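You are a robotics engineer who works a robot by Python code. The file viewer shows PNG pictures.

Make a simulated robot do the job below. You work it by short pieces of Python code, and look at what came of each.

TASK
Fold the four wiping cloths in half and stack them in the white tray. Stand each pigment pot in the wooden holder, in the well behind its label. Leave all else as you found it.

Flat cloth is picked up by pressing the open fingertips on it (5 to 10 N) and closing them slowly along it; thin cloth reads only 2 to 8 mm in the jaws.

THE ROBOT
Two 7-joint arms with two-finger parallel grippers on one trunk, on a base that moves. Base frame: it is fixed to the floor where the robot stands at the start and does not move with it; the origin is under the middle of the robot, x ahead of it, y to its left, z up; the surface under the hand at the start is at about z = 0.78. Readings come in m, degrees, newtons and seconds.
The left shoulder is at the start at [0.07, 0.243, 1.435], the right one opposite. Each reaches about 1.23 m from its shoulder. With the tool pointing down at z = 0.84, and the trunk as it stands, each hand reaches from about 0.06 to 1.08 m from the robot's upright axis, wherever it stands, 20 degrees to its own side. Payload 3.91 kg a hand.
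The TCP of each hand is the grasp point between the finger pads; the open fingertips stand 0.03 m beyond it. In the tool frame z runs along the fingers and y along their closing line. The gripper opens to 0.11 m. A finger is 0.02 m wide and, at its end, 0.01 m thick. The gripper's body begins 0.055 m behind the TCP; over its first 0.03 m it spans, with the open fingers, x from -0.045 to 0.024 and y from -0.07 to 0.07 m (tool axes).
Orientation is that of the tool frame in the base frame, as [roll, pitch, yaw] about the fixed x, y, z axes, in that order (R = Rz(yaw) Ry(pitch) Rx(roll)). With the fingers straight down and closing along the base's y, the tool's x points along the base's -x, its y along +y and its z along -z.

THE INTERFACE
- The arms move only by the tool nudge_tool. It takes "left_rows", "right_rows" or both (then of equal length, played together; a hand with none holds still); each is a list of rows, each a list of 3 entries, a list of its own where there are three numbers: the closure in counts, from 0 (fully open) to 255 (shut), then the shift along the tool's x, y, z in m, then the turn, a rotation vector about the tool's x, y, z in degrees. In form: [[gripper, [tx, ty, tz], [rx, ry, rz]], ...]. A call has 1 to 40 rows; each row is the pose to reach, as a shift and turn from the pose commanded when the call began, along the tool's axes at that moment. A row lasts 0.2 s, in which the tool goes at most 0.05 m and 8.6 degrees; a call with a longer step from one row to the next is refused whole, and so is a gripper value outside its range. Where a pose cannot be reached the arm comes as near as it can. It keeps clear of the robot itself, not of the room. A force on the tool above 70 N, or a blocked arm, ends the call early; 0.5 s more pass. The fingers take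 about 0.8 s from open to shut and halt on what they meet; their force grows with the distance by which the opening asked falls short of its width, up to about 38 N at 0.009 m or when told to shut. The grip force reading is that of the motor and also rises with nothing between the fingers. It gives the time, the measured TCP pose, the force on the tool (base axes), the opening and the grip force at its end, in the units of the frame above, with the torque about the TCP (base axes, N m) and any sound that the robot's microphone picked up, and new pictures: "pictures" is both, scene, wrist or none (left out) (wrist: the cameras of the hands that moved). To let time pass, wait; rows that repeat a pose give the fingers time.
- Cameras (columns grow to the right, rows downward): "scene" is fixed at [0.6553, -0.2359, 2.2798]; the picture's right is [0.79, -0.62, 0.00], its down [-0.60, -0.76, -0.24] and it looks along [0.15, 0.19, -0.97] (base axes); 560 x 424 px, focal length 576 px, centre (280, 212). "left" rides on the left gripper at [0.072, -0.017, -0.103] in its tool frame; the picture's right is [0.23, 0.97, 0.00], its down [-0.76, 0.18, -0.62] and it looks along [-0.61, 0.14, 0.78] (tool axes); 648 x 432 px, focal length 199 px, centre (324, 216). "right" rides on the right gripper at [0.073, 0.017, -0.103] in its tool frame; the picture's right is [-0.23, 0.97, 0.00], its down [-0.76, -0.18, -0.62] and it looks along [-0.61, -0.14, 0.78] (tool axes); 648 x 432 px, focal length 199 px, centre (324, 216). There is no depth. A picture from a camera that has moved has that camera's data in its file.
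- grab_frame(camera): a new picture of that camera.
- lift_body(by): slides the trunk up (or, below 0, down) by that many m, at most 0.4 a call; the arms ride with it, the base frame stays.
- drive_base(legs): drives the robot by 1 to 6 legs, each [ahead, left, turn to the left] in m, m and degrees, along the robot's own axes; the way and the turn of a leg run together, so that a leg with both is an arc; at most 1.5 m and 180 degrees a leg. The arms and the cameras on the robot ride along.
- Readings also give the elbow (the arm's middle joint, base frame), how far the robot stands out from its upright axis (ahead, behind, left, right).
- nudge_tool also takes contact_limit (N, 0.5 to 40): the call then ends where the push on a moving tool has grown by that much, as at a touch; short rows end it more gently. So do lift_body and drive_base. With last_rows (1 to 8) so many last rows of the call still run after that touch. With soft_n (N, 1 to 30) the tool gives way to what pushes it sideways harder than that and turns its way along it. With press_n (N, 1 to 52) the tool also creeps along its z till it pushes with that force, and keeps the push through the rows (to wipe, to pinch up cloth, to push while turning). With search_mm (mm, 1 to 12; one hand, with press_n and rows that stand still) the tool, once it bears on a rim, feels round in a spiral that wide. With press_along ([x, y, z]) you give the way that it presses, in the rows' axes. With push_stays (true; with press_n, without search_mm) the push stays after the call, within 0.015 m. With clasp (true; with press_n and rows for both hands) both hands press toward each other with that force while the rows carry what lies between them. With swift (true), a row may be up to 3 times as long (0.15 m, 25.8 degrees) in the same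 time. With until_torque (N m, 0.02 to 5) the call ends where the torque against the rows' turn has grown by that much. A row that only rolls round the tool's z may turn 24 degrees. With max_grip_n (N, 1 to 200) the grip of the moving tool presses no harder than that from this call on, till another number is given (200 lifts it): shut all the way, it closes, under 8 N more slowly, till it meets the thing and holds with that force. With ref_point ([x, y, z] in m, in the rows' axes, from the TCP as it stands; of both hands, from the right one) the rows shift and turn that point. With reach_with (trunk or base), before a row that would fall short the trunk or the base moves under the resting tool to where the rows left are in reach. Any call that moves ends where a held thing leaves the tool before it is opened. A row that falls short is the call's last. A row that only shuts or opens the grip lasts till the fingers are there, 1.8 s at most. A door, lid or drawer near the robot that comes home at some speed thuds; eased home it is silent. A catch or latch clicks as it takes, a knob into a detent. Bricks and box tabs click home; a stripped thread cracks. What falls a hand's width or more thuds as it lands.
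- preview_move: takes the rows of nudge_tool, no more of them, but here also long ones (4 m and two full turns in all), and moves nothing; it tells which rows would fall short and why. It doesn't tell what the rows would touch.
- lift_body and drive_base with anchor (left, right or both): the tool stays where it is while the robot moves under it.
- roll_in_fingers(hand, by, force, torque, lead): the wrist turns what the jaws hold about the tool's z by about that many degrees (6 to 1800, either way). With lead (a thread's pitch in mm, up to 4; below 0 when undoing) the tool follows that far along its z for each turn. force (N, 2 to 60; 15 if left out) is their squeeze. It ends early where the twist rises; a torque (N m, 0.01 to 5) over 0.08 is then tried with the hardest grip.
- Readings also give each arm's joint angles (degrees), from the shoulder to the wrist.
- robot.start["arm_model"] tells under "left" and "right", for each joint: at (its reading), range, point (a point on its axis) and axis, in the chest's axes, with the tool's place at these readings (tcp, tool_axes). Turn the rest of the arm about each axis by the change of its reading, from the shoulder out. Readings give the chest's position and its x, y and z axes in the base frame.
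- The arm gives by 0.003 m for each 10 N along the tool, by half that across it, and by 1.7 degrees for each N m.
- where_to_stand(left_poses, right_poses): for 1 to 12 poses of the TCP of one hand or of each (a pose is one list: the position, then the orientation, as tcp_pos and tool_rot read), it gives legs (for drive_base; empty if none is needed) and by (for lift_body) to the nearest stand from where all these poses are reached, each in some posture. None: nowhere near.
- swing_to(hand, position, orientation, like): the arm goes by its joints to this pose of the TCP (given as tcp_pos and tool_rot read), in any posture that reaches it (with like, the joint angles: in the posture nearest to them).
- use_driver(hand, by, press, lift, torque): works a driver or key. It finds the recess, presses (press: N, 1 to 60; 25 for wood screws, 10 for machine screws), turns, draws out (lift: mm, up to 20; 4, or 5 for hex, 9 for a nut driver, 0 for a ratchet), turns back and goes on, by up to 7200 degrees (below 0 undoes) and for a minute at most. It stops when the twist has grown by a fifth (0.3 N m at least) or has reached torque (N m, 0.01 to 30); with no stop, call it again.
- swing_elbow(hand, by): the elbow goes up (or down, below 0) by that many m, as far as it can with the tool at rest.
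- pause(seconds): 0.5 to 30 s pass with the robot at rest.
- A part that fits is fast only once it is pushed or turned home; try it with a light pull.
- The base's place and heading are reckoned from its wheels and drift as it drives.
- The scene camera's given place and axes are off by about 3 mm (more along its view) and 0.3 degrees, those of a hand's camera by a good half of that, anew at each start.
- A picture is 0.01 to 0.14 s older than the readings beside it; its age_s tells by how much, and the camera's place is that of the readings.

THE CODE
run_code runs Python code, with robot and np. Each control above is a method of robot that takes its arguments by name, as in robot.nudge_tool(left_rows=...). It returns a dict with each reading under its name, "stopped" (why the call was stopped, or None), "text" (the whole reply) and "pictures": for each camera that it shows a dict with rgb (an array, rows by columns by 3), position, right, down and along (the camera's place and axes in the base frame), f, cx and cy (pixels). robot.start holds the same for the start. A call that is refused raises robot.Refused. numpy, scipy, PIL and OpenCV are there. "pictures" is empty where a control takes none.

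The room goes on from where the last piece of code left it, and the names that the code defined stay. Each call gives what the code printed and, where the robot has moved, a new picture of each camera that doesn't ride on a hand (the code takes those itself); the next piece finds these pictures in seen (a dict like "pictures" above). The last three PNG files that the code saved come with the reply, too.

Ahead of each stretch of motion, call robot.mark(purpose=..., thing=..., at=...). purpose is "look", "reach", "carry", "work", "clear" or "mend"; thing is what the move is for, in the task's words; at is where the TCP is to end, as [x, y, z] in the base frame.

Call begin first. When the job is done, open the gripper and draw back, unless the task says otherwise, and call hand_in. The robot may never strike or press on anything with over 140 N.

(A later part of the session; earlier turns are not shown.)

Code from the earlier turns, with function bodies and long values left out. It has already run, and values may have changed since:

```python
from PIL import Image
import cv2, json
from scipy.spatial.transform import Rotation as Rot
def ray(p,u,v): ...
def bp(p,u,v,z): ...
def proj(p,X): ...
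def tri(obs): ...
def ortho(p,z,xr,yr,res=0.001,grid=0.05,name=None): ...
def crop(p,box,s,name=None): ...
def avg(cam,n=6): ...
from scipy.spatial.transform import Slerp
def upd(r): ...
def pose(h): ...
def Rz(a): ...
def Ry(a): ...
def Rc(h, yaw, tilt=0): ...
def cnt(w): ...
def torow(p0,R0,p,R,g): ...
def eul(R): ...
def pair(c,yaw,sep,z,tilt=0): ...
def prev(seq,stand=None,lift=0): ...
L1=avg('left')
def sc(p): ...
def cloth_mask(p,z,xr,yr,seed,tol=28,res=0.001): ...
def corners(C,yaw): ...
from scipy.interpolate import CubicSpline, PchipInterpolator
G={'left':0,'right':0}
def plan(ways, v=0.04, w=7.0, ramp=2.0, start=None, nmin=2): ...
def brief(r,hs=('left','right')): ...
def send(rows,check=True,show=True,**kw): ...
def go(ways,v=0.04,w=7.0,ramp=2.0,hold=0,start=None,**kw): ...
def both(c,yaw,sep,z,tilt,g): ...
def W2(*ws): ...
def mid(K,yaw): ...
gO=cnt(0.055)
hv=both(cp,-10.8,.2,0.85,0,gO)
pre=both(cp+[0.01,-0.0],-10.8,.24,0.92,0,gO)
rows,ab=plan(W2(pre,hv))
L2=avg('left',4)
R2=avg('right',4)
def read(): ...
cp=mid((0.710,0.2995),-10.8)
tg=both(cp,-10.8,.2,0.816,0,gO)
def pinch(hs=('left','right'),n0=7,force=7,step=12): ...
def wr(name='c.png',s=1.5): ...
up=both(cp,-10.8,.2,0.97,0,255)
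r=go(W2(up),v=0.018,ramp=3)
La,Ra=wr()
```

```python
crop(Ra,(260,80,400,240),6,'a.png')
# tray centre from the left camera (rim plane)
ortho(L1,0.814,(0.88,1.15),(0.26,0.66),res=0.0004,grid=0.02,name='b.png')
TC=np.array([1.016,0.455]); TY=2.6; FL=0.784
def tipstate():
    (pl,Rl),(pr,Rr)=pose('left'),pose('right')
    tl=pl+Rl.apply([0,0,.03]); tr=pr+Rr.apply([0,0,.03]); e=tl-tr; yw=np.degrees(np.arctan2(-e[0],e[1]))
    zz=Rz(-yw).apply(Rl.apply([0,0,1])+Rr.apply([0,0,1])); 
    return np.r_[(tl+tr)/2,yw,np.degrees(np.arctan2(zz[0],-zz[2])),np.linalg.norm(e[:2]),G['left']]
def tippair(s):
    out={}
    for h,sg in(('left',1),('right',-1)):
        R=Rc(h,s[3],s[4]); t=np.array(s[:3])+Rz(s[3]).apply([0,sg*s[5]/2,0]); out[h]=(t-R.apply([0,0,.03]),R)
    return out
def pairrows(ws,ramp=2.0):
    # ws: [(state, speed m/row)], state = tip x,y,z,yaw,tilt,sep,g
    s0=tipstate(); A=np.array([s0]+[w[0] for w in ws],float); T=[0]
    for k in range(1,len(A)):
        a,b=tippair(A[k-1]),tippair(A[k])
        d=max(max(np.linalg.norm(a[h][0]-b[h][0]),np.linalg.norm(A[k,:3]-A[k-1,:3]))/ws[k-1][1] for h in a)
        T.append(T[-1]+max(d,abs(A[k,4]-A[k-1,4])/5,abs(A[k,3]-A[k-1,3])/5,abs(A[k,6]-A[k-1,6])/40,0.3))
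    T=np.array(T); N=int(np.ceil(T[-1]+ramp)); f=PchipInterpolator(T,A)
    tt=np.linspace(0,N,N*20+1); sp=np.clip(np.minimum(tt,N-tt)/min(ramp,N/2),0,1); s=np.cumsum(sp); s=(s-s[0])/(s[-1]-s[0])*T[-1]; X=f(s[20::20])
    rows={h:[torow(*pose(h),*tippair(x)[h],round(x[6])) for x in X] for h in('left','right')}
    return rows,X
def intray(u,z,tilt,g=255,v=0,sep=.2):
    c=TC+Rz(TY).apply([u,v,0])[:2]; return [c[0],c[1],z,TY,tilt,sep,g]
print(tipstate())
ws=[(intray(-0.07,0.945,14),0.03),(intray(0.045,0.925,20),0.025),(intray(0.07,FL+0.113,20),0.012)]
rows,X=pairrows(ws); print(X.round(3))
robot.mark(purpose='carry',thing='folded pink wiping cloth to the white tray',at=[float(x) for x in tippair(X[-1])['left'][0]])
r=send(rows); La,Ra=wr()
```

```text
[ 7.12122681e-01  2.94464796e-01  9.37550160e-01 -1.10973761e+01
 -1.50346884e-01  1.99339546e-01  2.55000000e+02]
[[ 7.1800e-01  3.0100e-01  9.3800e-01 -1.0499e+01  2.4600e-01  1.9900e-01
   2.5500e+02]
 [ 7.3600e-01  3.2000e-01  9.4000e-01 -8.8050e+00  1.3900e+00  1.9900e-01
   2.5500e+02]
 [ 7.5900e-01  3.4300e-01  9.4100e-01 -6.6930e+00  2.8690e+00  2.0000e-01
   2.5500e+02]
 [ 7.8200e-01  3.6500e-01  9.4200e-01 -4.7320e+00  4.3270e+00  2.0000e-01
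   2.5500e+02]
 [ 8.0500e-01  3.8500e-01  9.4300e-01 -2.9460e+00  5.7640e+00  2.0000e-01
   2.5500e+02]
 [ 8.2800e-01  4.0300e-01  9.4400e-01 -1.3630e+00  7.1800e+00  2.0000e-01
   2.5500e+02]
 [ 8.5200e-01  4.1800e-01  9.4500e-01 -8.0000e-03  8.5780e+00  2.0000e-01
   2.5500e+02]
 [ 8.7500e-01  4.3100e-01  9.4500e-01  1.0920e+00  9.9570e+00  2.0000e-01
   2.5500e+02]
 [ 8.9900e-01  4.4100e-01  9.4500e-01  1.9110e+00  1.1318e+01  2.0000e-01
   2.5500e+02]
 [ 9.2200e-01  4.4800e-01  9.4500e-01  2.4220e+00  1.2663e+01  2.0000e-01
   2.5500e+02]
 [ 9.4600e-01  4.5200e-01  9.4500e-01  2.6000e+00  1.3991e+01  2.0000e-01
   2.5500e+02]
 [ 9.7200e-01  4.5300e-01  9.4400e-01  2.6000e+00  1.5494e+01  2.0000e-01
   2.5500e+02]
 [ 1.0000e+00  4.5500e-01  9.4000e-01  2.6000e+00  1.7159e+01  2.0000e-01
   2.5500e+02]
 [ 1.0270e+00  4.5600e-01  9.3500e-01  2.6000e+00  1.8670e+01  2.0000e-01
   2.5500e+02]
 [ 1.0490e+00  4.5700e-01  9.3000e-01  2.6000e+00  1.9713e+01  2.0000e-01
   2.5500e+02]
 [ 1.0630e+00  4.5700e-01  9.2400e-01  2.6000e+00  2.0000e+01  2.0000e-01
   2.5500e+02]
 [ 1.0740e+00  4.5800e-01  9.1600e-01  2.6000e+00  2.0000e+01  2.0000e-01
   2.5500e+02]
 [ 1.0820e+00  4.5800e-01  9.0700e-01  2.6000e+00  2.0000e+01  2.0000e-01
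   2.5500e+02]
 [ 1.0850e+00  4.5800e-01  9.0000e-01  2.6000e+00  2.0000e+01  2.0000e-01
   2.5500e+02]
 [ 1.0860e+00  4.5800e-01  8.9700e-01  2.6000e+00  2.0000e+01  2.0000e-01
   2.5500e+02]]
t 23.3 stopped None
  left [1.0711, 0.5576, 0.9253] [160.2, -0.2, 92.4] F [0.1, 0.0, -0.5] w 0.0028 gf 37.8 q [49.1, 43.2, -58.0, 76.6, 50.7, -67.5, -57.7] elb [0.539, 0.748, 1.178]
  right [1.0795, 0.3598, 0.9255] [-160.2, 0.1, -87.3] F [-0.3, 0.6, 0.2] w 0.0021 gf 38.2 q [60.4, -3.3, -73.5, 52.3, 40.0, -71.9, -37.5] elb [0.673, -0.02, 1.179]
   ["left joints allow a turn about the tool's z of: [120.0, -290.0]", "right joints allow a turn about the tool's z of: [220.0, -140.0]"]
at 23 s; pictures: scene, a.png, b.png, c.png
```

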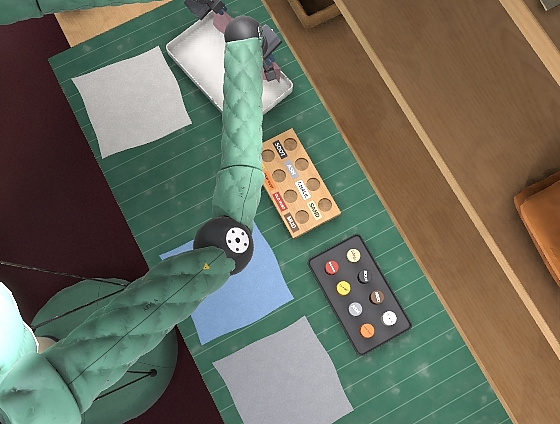

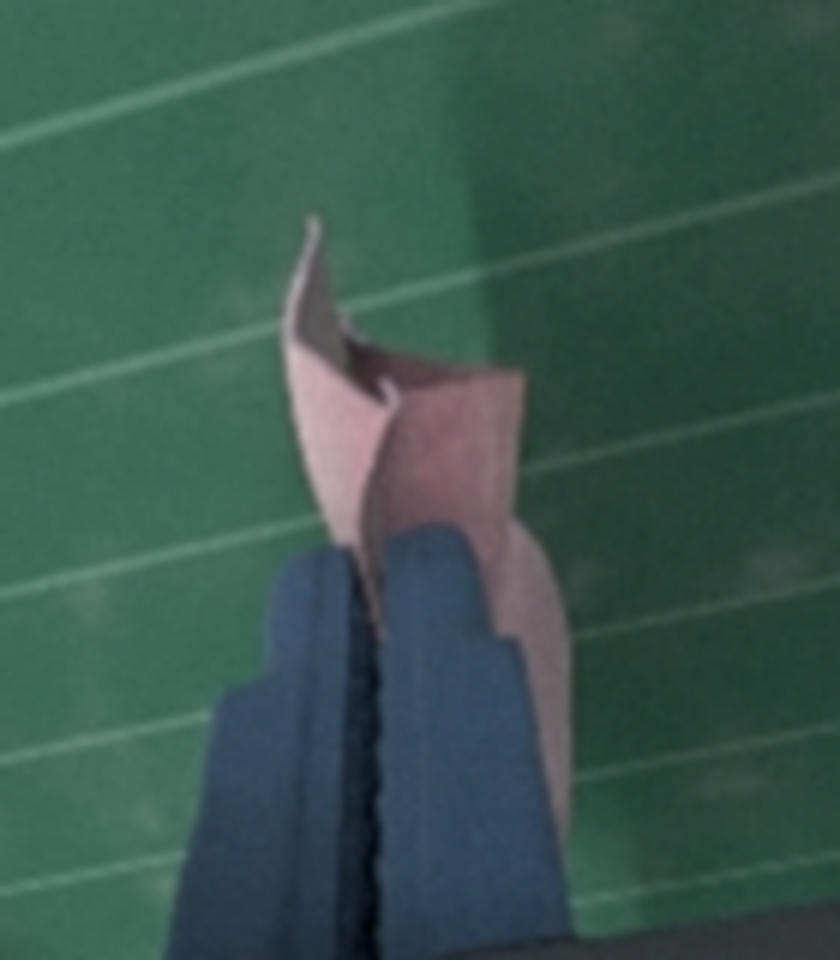

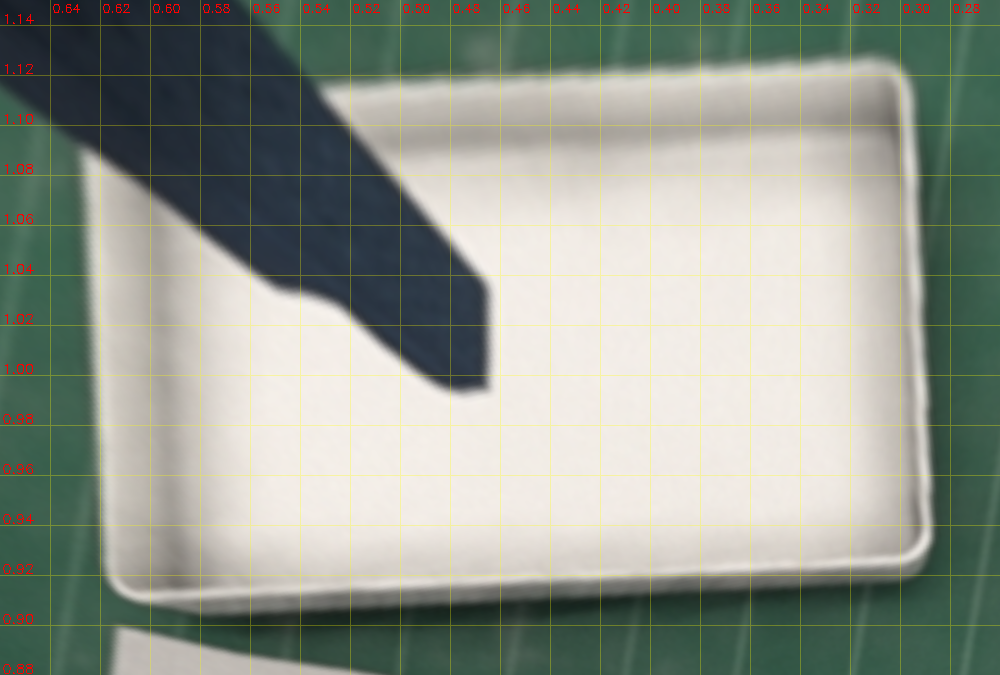

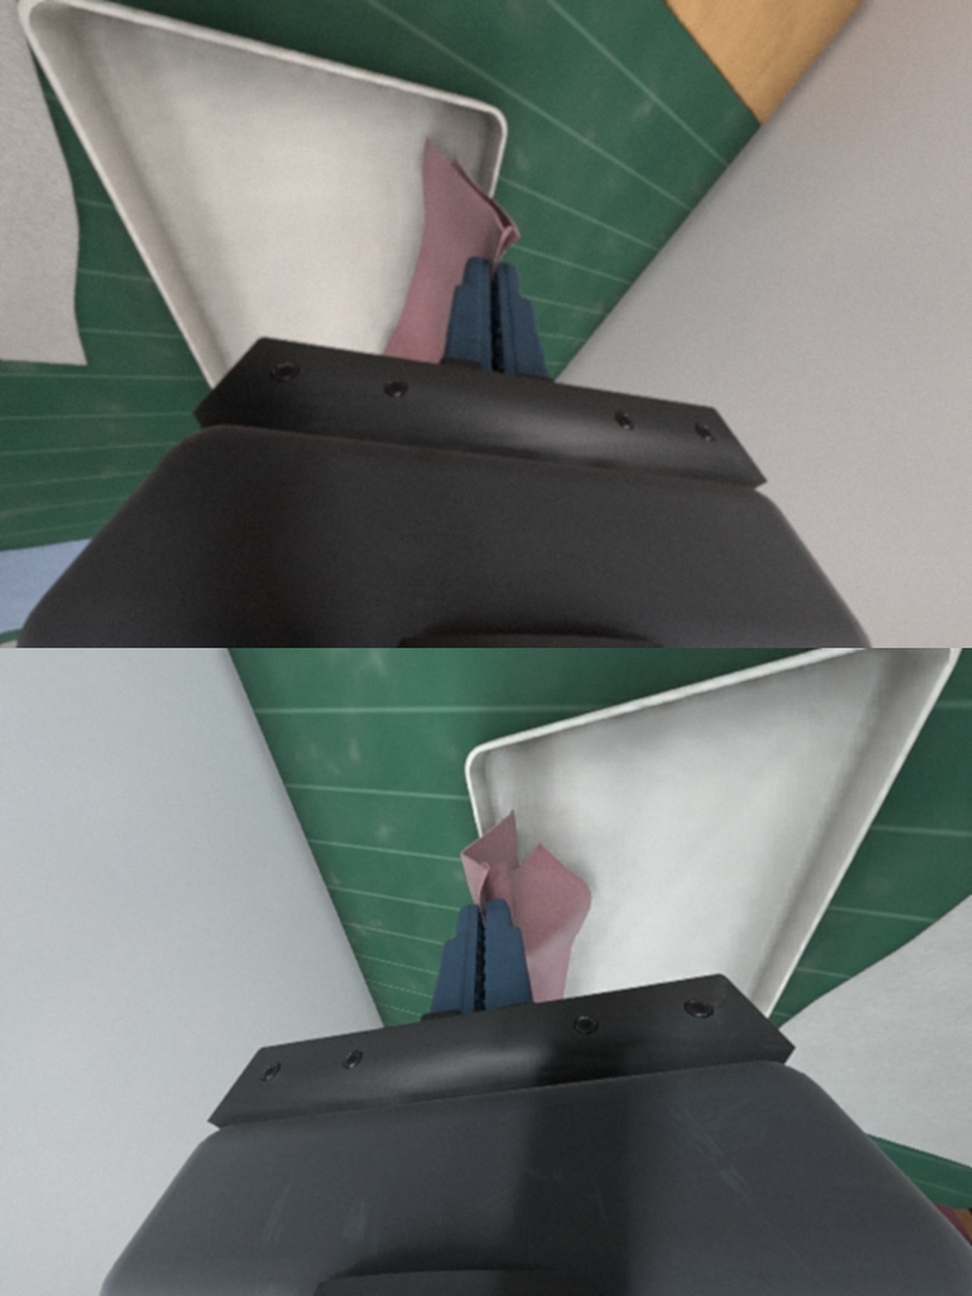

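```python
np.set_printoptions(suppress=True,precision=4,linewidth=160)
La=avg('left',4);Ra=avg('right',4)
crop(La,(240,60,380,250),6,'a.png');crop(Ra,(290,70,430,250),6,'b.png')
def totray(X): return Rz(-TY).apply(np.array(X)-[TC[0],TC[1],0])
def alongray(p,u,v,zs=(0.784,0.79,0.80,0.82,0.86,0.9)): 
    for z in zs: print('   ',totray(bp(p,u,v,z)))
for nm,p,u,v in(('L near',La,428/1.5,138/1.5),('L 2',La,456/1.5,160/1.5),('R far',Ra,513/1.5,(811-648)/1.5),('R near',Ra,540/1.5,(845-648)/1.5),('R bulge',Ra,590/1.5,(895-648)/1.5),('L edge',La,390/1.5,352/1.5),('R edge',Ra,566/1.5,(998-648)/1.5)):
    print(nm); alongray(p,u,v)
Sx=avg('scene',3); crop(Sx,(160,0,320,140),6,'c.png')
```

```text
L near
    [0.0588 0.1377 0.784 ]
    [0.0575 0.1387 0.79  ]
    [0.0553 0.1402 0.8   ]
    [0.0511 0.1432 0.82  ]
    [0.0425 0.1493 0.86  ]
    [0.034  0.1553 0.9   ]
L 2
    [0.0803 0.1276 0.784 ]
    [0.0784 0.1287 0.79  ]
    [0.0754 0.1307 0.8   ]
    [0.0692 0.1346 0.82  ]
    [0.057  0.1424 0.86  ]
    [0.0447 0.1502 0.9   ]
R far
    [ 0.0828 -0.1225  0.784 ]
    [ 0.0809 -0.1237  0.79  ]
    [ 0.0777 -0.1258  0.8   ]
    [ 0.0714 -0.1299  0.82  ]
    [ 0.0587 -0.1381  0.86  ]
    [ 0.0461 -0.1463  0.9   ]
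R near
    [ 0.0659 -0.096   0.784 ]
    [ 0.0644 -0.0979  0.79  ]
    [ 0.062  -0.1011  0.8   ]
    [ 0.0571 -0.1075  0.82  ]
    [ 0.0473 -0.1202  0.86  ]
    [ 0.0376 -0.1329  0.9   ]
R bulge
    [ 0.0303 -0.0521  0.784 ]
    [ 0.0297 -0.0552  0.79  ]
    [ 0.0288 -0.0602  0.8   ]
    [ 0.027  -0.0704  0.82  ]
    [ 0.0233 -0.0906  0.86  ]
    [ 0.0196 -0.1109  0.9   ]
L edge
    [ 0.0397 -0.0648  0.784 ]
    [ 0.0389 -0.0587  0.79  ]
    [ 0.0376 -0.0485  0.8   ]
    [ 0.035  -0.0281  0.82  ]
    [0.0297 0.0128 0.86  ]
    [0.0244 0.0537 0.9   ]
R edge
    [0.0566 0.0682 0.784 ]
    [0.0554 0.062  0.79  ]
    [0.0533 0.0518 0.8   ]
    [0.0492 0.0314 0.82  ]
    [ 0.0411 -0.0095  0.86  ]
    [ 0.0329 -0.0504  0.9   ]
at 23 s; pictures: a.png, b.png, c.png
```

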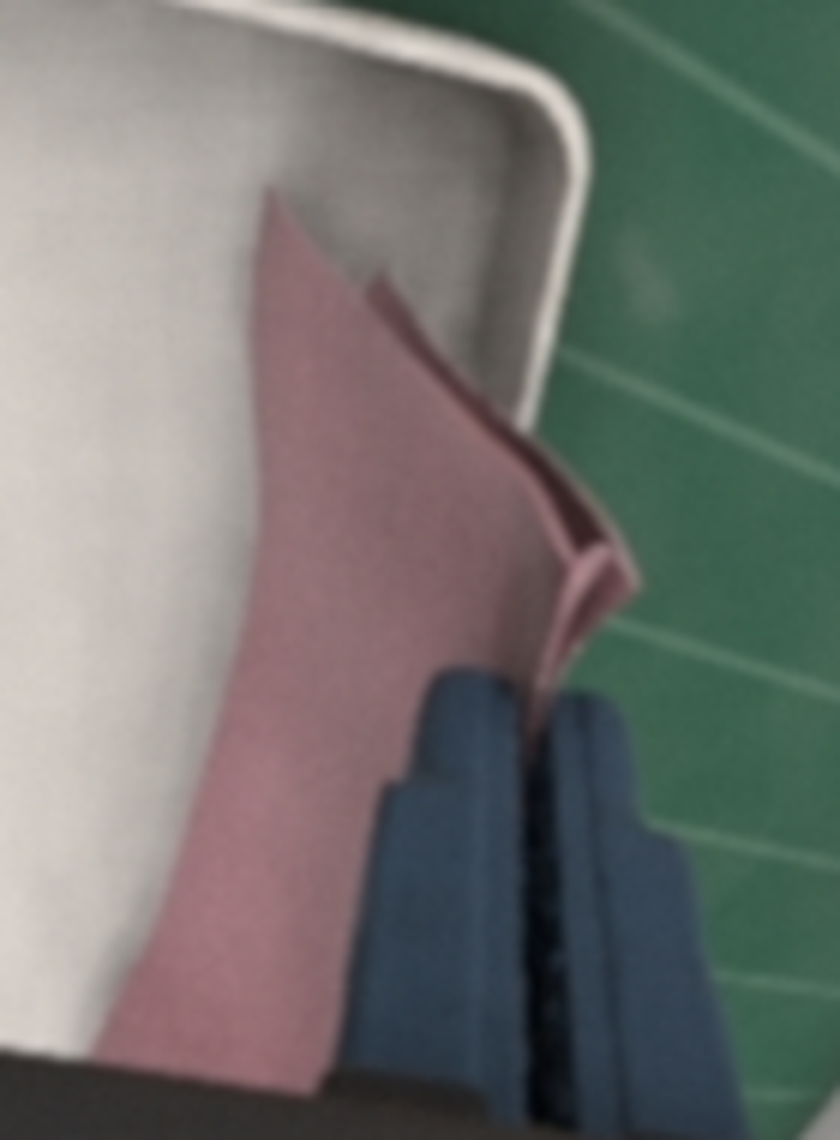

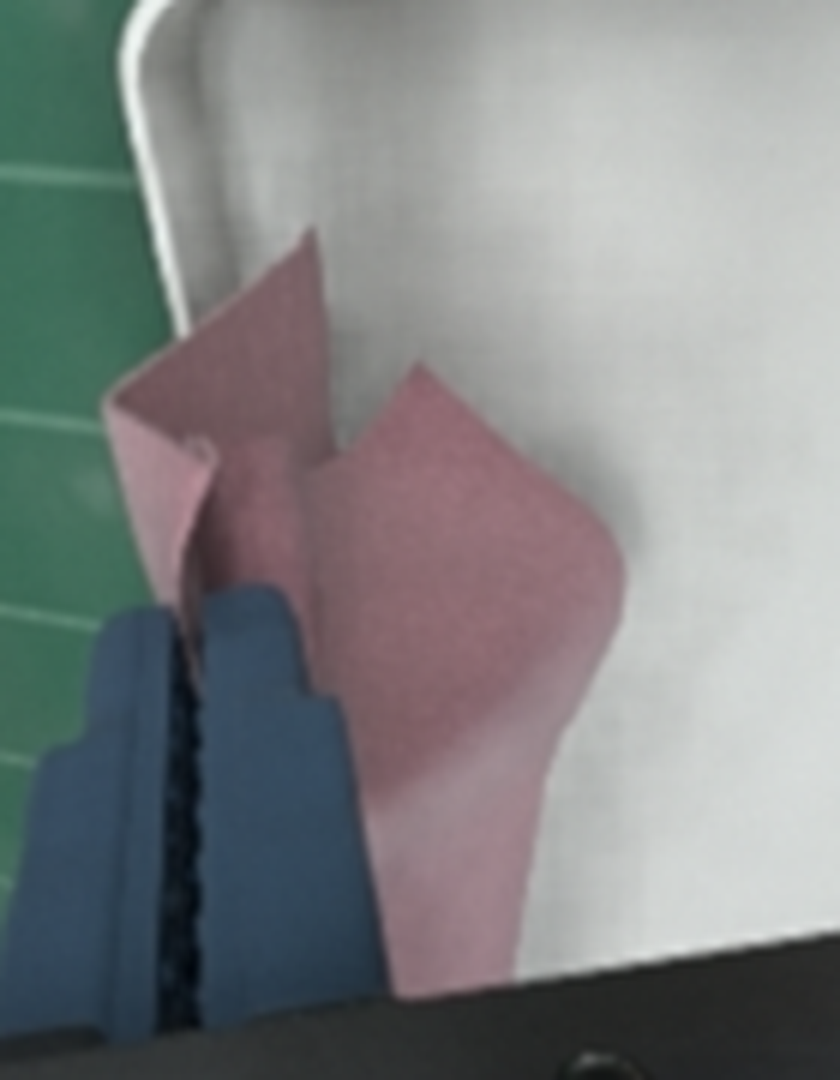

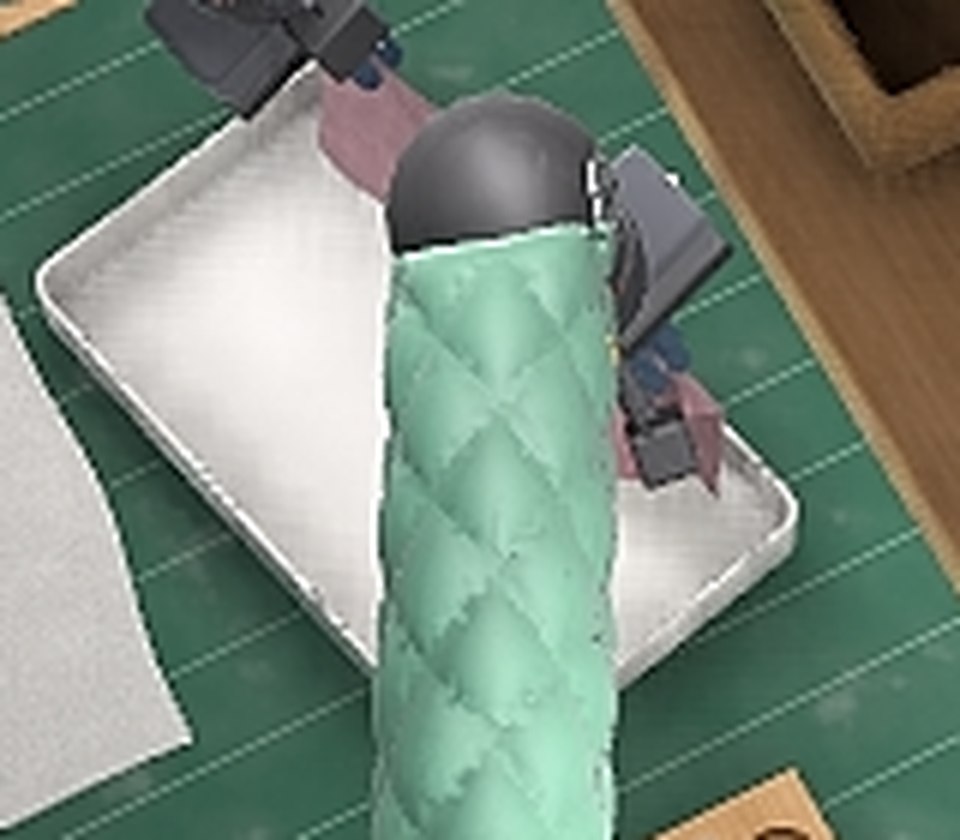

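```python
CAM={}
for h,p in(('left',La),('right',Ra)):
    p0,R0=pose(h); CAM[h]={k:R0.inv().apply(p[k]-(p0 if k=='position' else 0)) for k in('position','right','down','along')}; print(CAM[h])
def camat(h,p0,R0):
    c={k:R0.apply(CAM[h][k]) for k in CAM[h]}; c['position']=c['position']+p0; c.update(f=199.,cx=324.,cy=216.); return c
cL=camat('left',np.array([0.7314,0.3922,0.9675]),Rot.from_euler('xyz',[-179.8,-0.1,79.3],degrees=True))
cR=camat('right',np.array([0.693,0.1967,0.9676]),Rot.from_euler('xyz',[179.9,-0.1,-101.1],degrees=True))
for nm,p,u,v in(('Lcorner',cL,488/1.5,150/1.5),('Ledge',cL,432/1.5,360/1.5),('Rfar',cR,260+313/6,80+215/6),('Rnear',cR,260+345/6,80+318/6),('Rbulge',cR,260+560/6,80+600/6),('Redge',cR,260+565/6,80+850/6)):
    print(nm,[Rz(11.1).apply(bp(p,u,v,0.9375-L)-[0.7121,0.2945,0.9375]) for L in(0.10,0.11,0.12)])
```

```text
{'position': array([ 0.0732, -0.017 , -0.1032]), 'right': array([0.2281, 0.9737, 0.0003]), 'down': array([-0.7605,  0.1784, -0.6244]), 'along': array([-0.6079,  0.1422,  0.7811])}
{'position': array([ 0.072 ,  0.0162, -0.1035]), 'right': array([-0.227 ,  0.9739, -0.0003]), 'down': array([-0.7621, -0.1779, -0.6226]), 'along': array([-0.6064, -0.141 ,  0.7826])}
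Lcorner [array([-0.0085,  0.1397, -0.1   ]), array([-0.0082,  0.1383, -0.11  ]), array([-0.0078,  0.1369, -0.12  ])]
Ledge [array([-0.0203, -0.0717, -0.1   ]), array([-0.0204, -0.0822, -0.11  ]), array([-0.0205, -0.0926, -0.12  ])]
Rfar [array([ 0.0069, -0.1273, -0.1   ]), array([ 0.0079, -0.1254, -0.11  ]), array([ 0.0089, -0.1235, -0.12  ])]
Rnear [array([ 0.0057, -0.1089, -0.1   ]), array([ 0.0067, -0.1062, -0.11  ]), array([ 0.0076, -0.1035, -0.12  ])]
Rbulge [array([-0.0254, -0.0409, -0.1   ]), array([-0.0258, -0.0353, -0.11  ]), array([-0.0263, -0.0297, -0.12  ])]
Redge [array([-0.0169,  0.0303, -0.1   ]), array([-0.0169,  0.0389, -0.11  ]), array([-0.0169,  0.0476, -0.12  ])]
at 23 s; pictures: none, as the robot has not moved
```

```python
robot.mark(purpose='work',thing='pink wiping cloth (lay it folded in the white tray)',at=[float(x) for x in tippair(intray(-0.06,FL+0.016,40))['left'][0]])
ws=[(intray(0.05,FL+0.110,21),0.012),(intray(0.03,FL+0.102,23),0.012),(intray(0.01,FL+0.088,26),0.012),(intray(-0.025,FL+0.06,32),0.012)]
rows,X=pairrows(ws); r=send(rows); La,Ra=wr()
```

```text
t 26.7 stopped None
  left [0.9707, 0.5534, 0.8692] [148.0, 0.1, 92.6] F [0.3, -1.1, -0.7] w 0.0028 gf 38.1 q [36.7, 51.0, -57.9, 91.9, 34.5, -54.7, -42.0] elb [0.446, 0.802, 1.155]
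  right [0.9791, 0.3532, 0.8692] [-147.9, -0.1, -87.3] F [-0.9, 1.5, 0.5] w 0.0021 gf 38.4 q [53.1, 4.5, -80.7, 71.9, 22.6, -70.3, -20.1] elb [0.636, -0.092, 1.114]
   ["left joints allow a turn about the tool's z of: [180.0, -280.0]", "right joints allow a turn about the tool's z of: [150.0, -190.0]"]
at 27 s; pictures: scene, c.png
```

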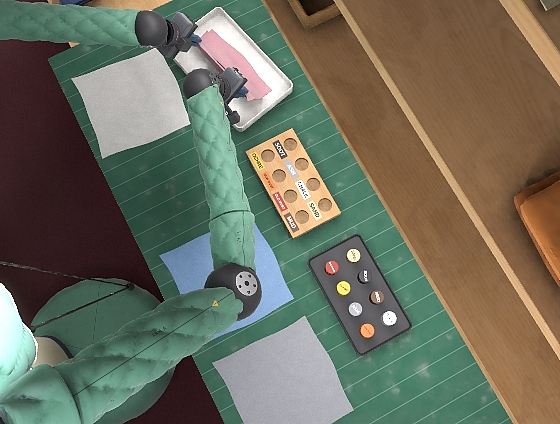

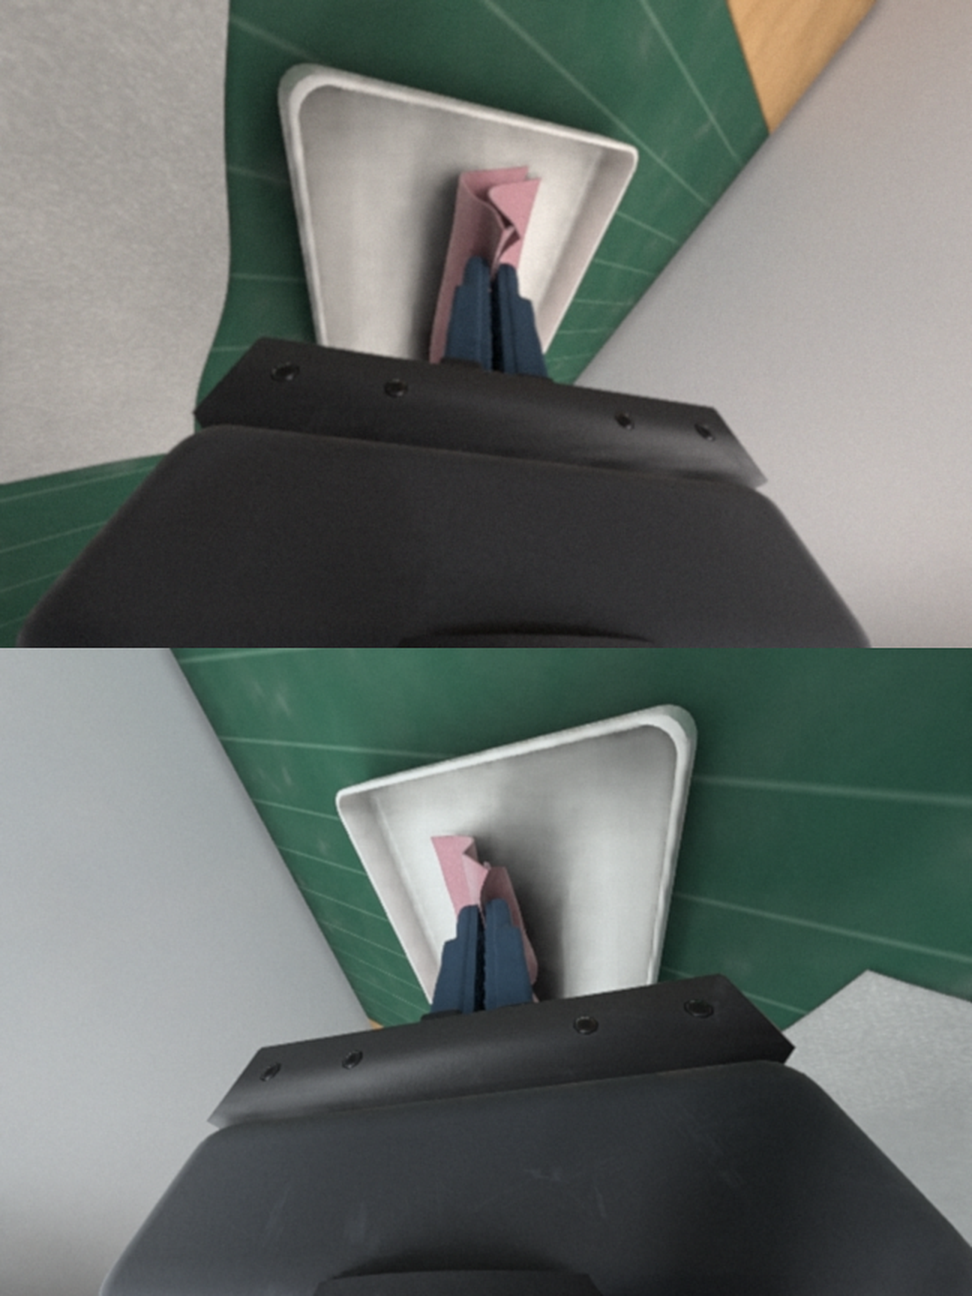

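```python
def trayview(p,z=0.785,name=None,res=0.0004,ur=(-0.12,0.12),vr=(-0.19,0.19)):
    q={k:p[k] for k in('rgb','f','cx','cy')}
    q['position']=totray(p['position'])
    for k in('right','down','along'): q[k]=Rz(-TY).apply(p[k])
    return ortho(q,z,ur,vr,res=res,grid=0.02,name=name)
trayview(La,name='a.png');trayview(Ra,name='b.png');trayview(sc(avg('scene',3)),name='c.png');
```

```text
at 27 s; pictures: a.png, b.png, c.png
```

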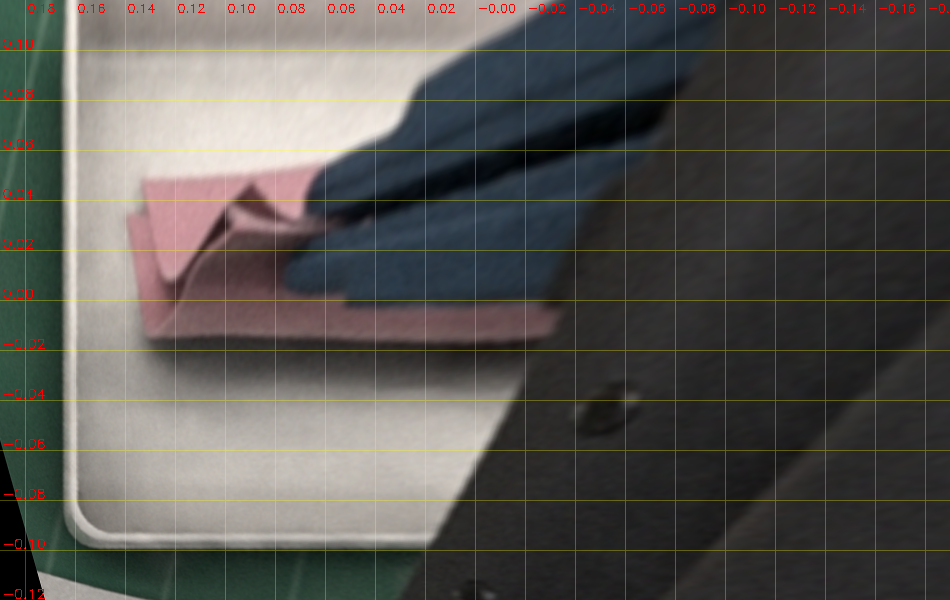

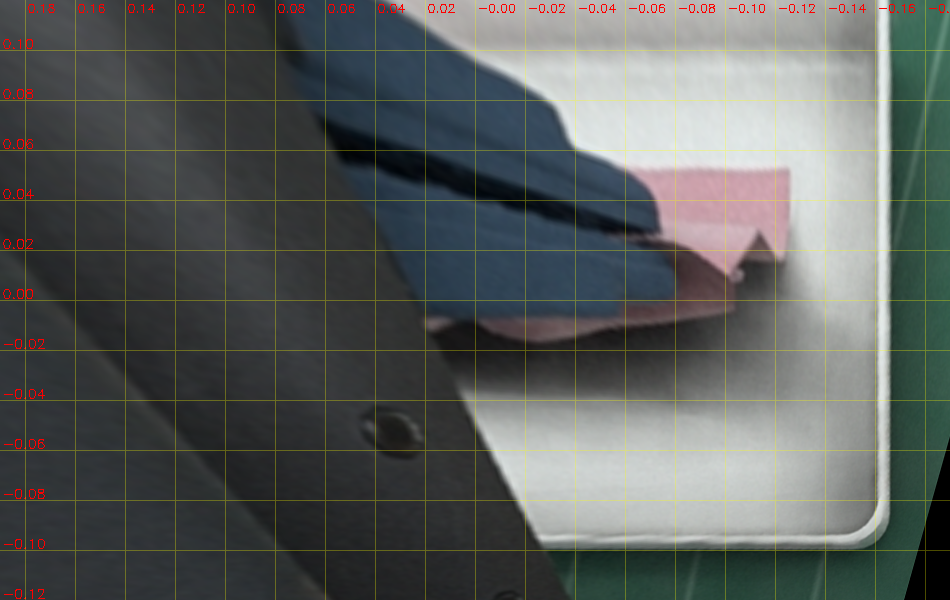

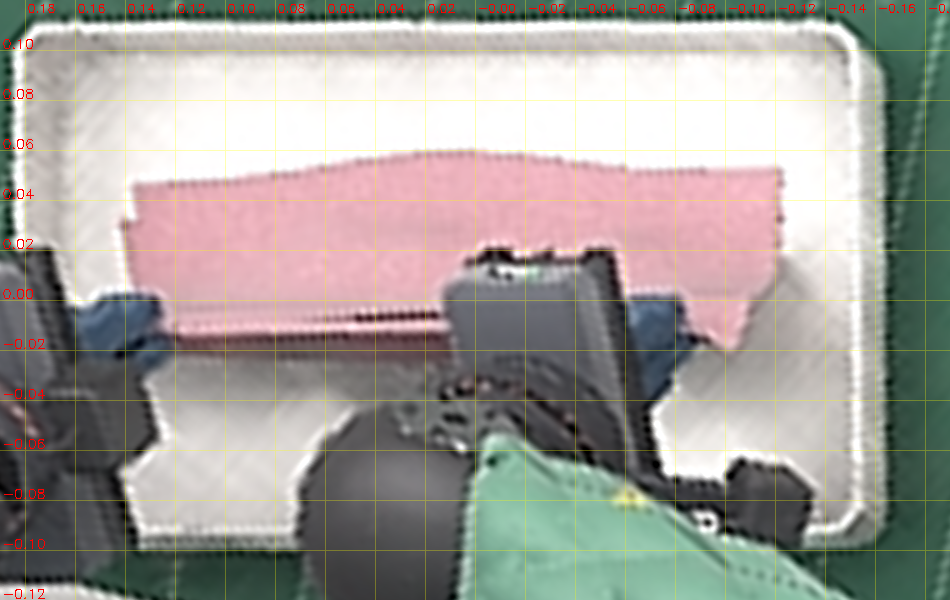

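```python
def toolview(p,h,x=0.01,name=None,res=0.0002):
    c=CAM[h]; ys=np.arange(-0.07,0.07,res); zs=np.arange(0.05,-0.06,-res); Z,Y=np.meshgrid(zs,ys,indexing='ij')
    q=dict(c); q.update(f=199.,cx=324.,cy=216.)
    uv=proj(q,np.stack([np.full_like(Y,x),Y,Z],-1)).astype(np.float32)
    im=cv2.remap(np.ascontiguousarray(p['rgb']),uv[...,0]-.5,uv[...,1]-.5,cv2.INTER_CUBIC); im=(255*(im/255.)**0.7).astype(np.uint8); o=im.copy()
    for z in np.arange(-0.05,0.05,0.01):
        r=int(round((0.05-z)/res)); cv2.line(o,(0,r),(im.shape[1],r),(255,255,0),1); cv2.putText(im,'%.2f'%z,(2,r-2),0,.45,(255,0,0),1)
    for y in np.arange(-0.06,0.07,0.01):
        r=int(round((y+0.07)/res)); cv2.line(o,(r,0),(r,im.shape[0]),(255,255,0),1); cv2.putText(im,'%.2f'%y,(r+2,12),0,.4,(255,0,0),1)
    im=cv2.addWeighted(im,.7,o,.3,0)
    if name: Image.fromarray(im).save(name)
    return im
Image.fromarray(np.hstack([toolview(La,'left'),toolview(Ra,'right')])).save('a.png')
Image.fromarray(np.hstack([toolview(L2,'left'),toolview(R2,'right')])).save('b.png')
```

```text
at 27 s; pictures: a.png, b.png
```

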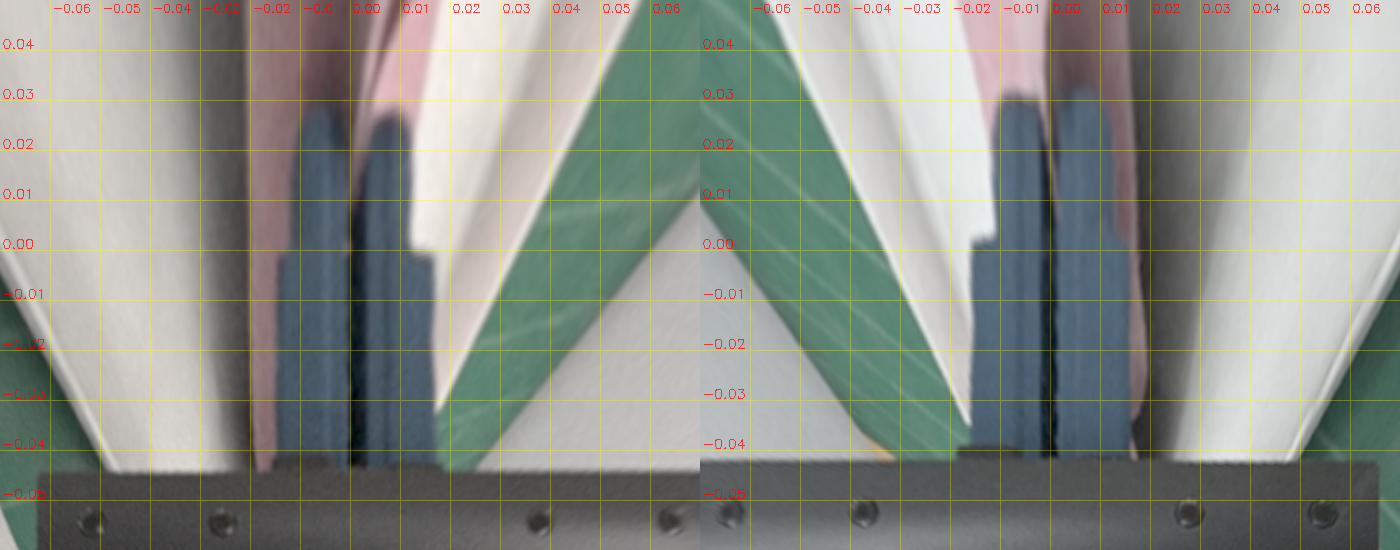

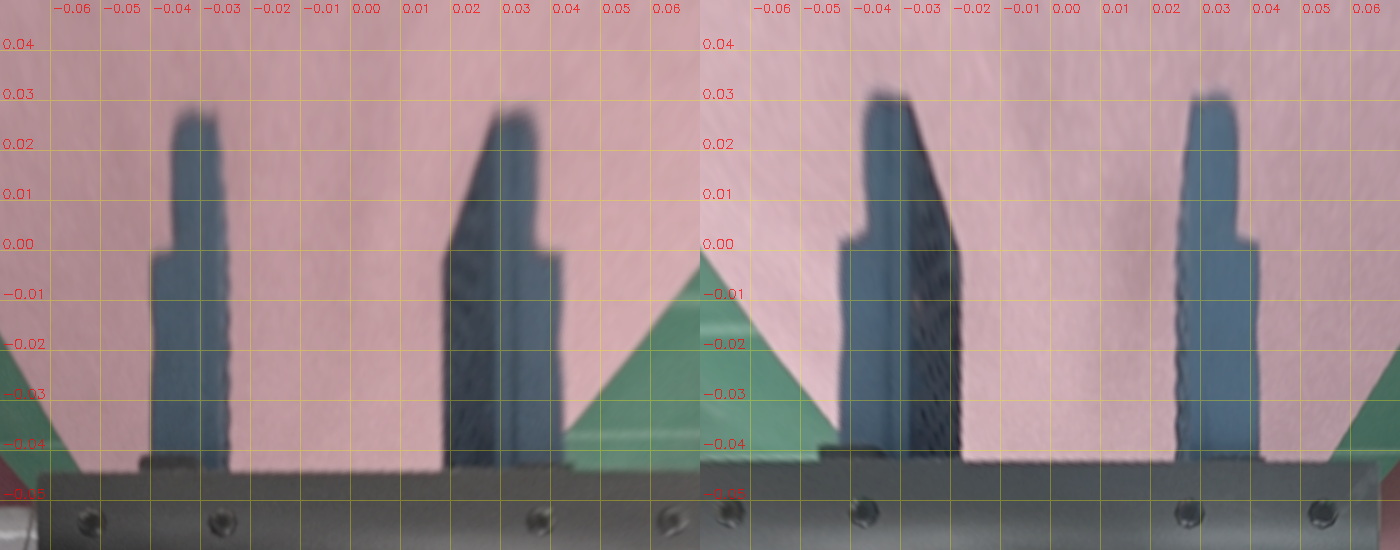

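```python
ws=[(intray(-0.05,FL+0.041,33),0.012),(intray(-0.066,FL+0.026,33),0.010),(intray(-0.063,FL+0.018,33),0.008)]
rows,X=pairrows(ws); r=send(rows); La,Ra=wr()
trayview(La,name='a.png');trayview(Ra,name='b.png');
```

```text
t 28.7 stopped None
  left [0.9319, 0.5512, 0.8271] [147.0, 0.0, 92.5] F [0.3, -0.4, -0.5] w 0.0028 gf 38.5 q [32.0, 51.7, -58.1, 93.6, 29.0, -51.7, -37.9] elb [0.42, 0.807, 1.141]
  right [0.9415, 0.3518, 0.8266] [-146.7, 0.0, -87.3] F [-0.9, 1.0, 0.7] w 0.0021 gf 37.8 q [50.0, 5.4, -83.1, 73.7, 18.3, -69.2, -16.1] elb [0.618, -0.1, 1.091]
   ["left joints allow a turn about the tool's z of: [190.0, -260.0]", "right joints allow a turn about the tool's z of: [140.0, -200.0]"]
at 29 s; pictures: scene, c.png, a.png, b.png
```

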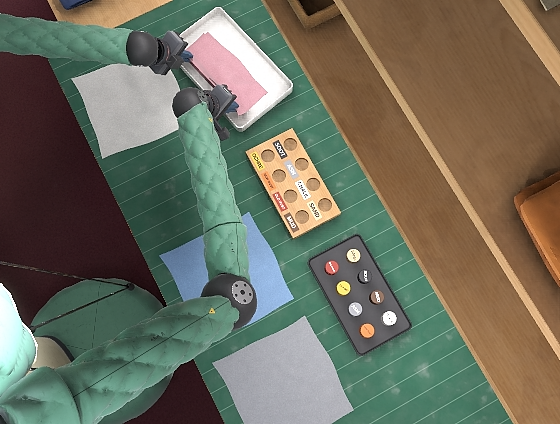

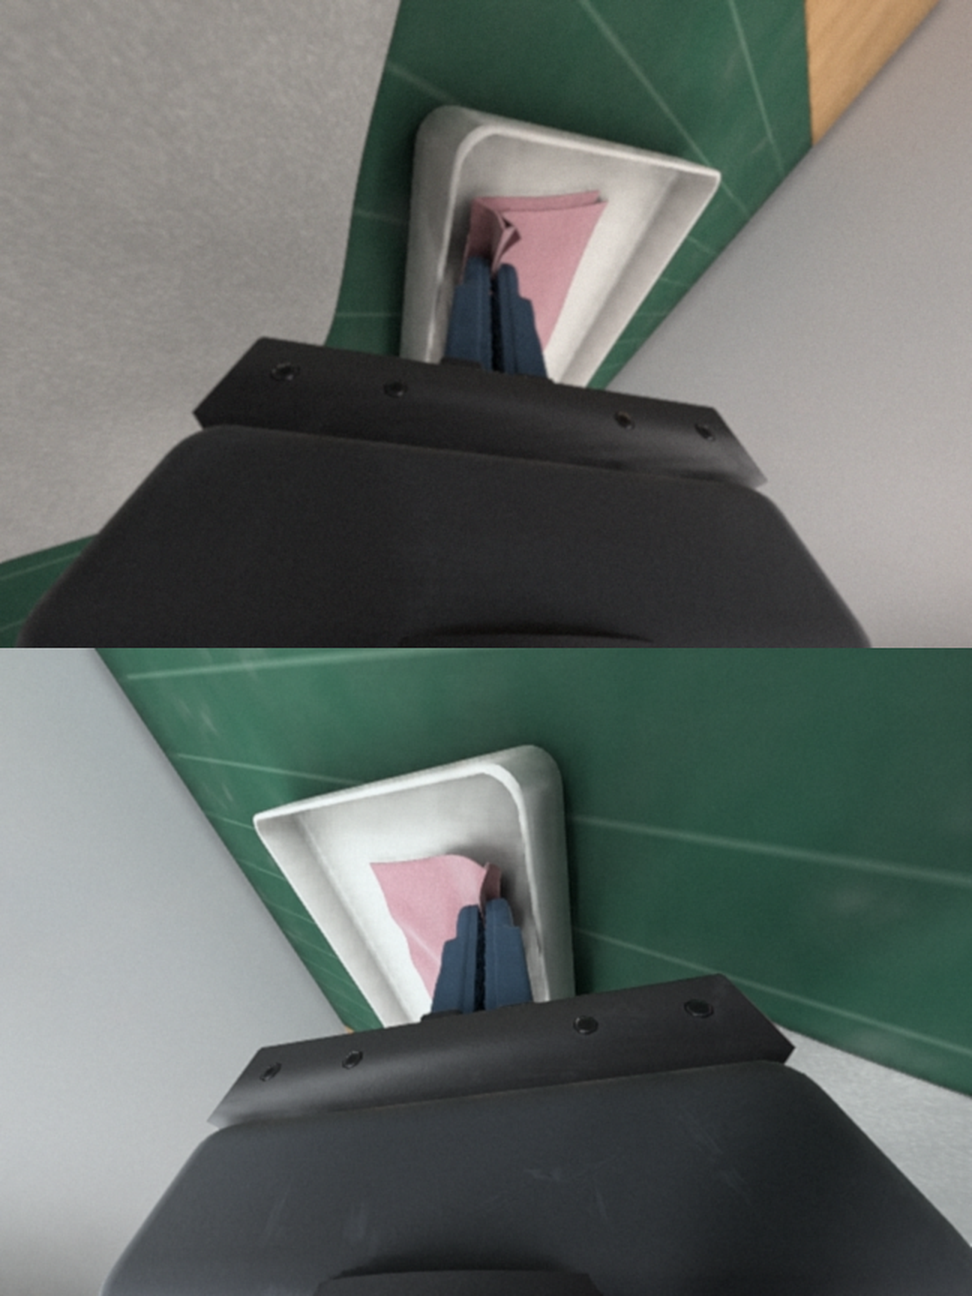

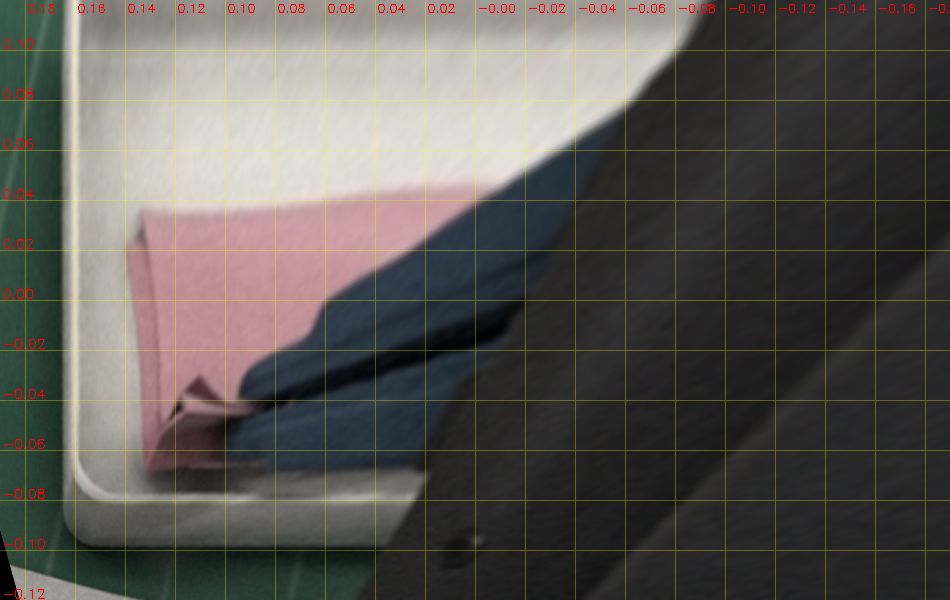

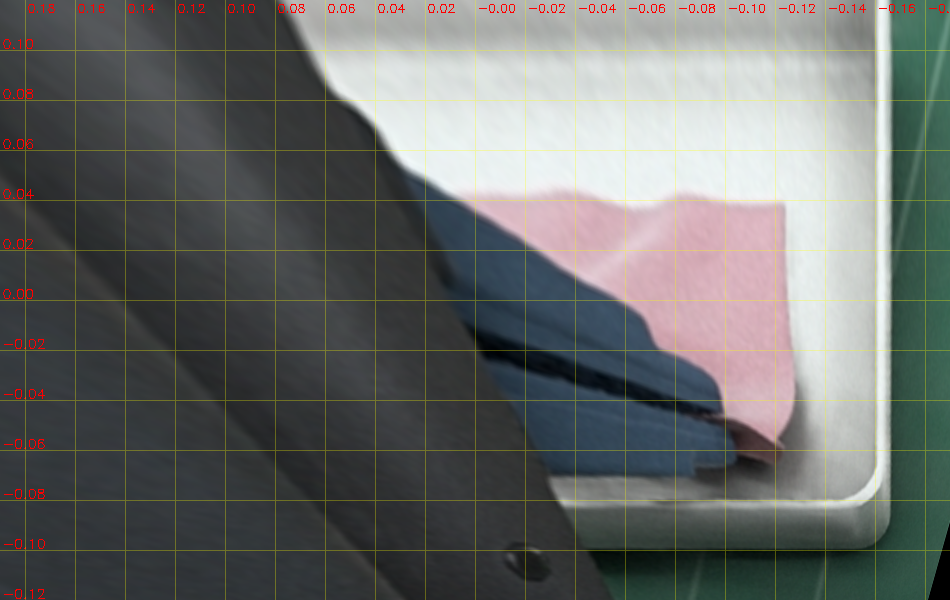

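```python
def release(u,z,tilt,v=0):
    a=np.radians(tilt-6)
    ws=[(intray(u,z+0.002,tilt,226,v),0.01),(intray(u,z+0.003,tilt,222,v),0.002),(intray(u-0.034*np.sin(a),z+0.003+0.034*np.cos(a),tilt,215,v),0.012),(intray(u-0.04,z+0.075,tilt-12,170,v),0.025)]
    rows,X=pairrows(ws,ramp=1.5)
    robot.mark(purpose='clear',thing='wiping cloth in the white tray',at=[float(x) for x in tippair(X[-1])['left'][0]])
    return send(rows)
r=release(-0.063,FL+0.018,33)
La=avg('left',3);Ra=avg('right',3)
crop(La,(260,60,480,280),4,'a.png');crop(Ra,(170,60,390,280),4,'b.png');trayview(sc(avg('scene',3)),name='c.png');
```

```text
t 31.5 stopped None
  left [0.8975, 0.5494, 0.9052] [158.7, -0.1, 92.9] F [0.3, 0.1, -0.3] w 0.0367 gf 0.0 q [36.6, 56.2, -57.7, 101.6, 44.1, -66.2, -42.3] elb [0.423, 0.834, 1.184]
  right [0.9079, 0.349, 0.9052] [-159.3, 0.0, -87.2] F [-0.2, 0.5, -0.1] w 0.036 gf 0.0 q [52.8, 7.3, -78.6, 82.1, 33.1, -81.8, -21.0] elb [0.634, -0.118, 1.113]
   ["left joints allow a turn about the tool's z of: [140.0, -280.0]", "right joints allow a turn about the tool's z of: [160.0, -180.0]"]
at 32 s; pictures: scene, a.png, b.png, c.png
```

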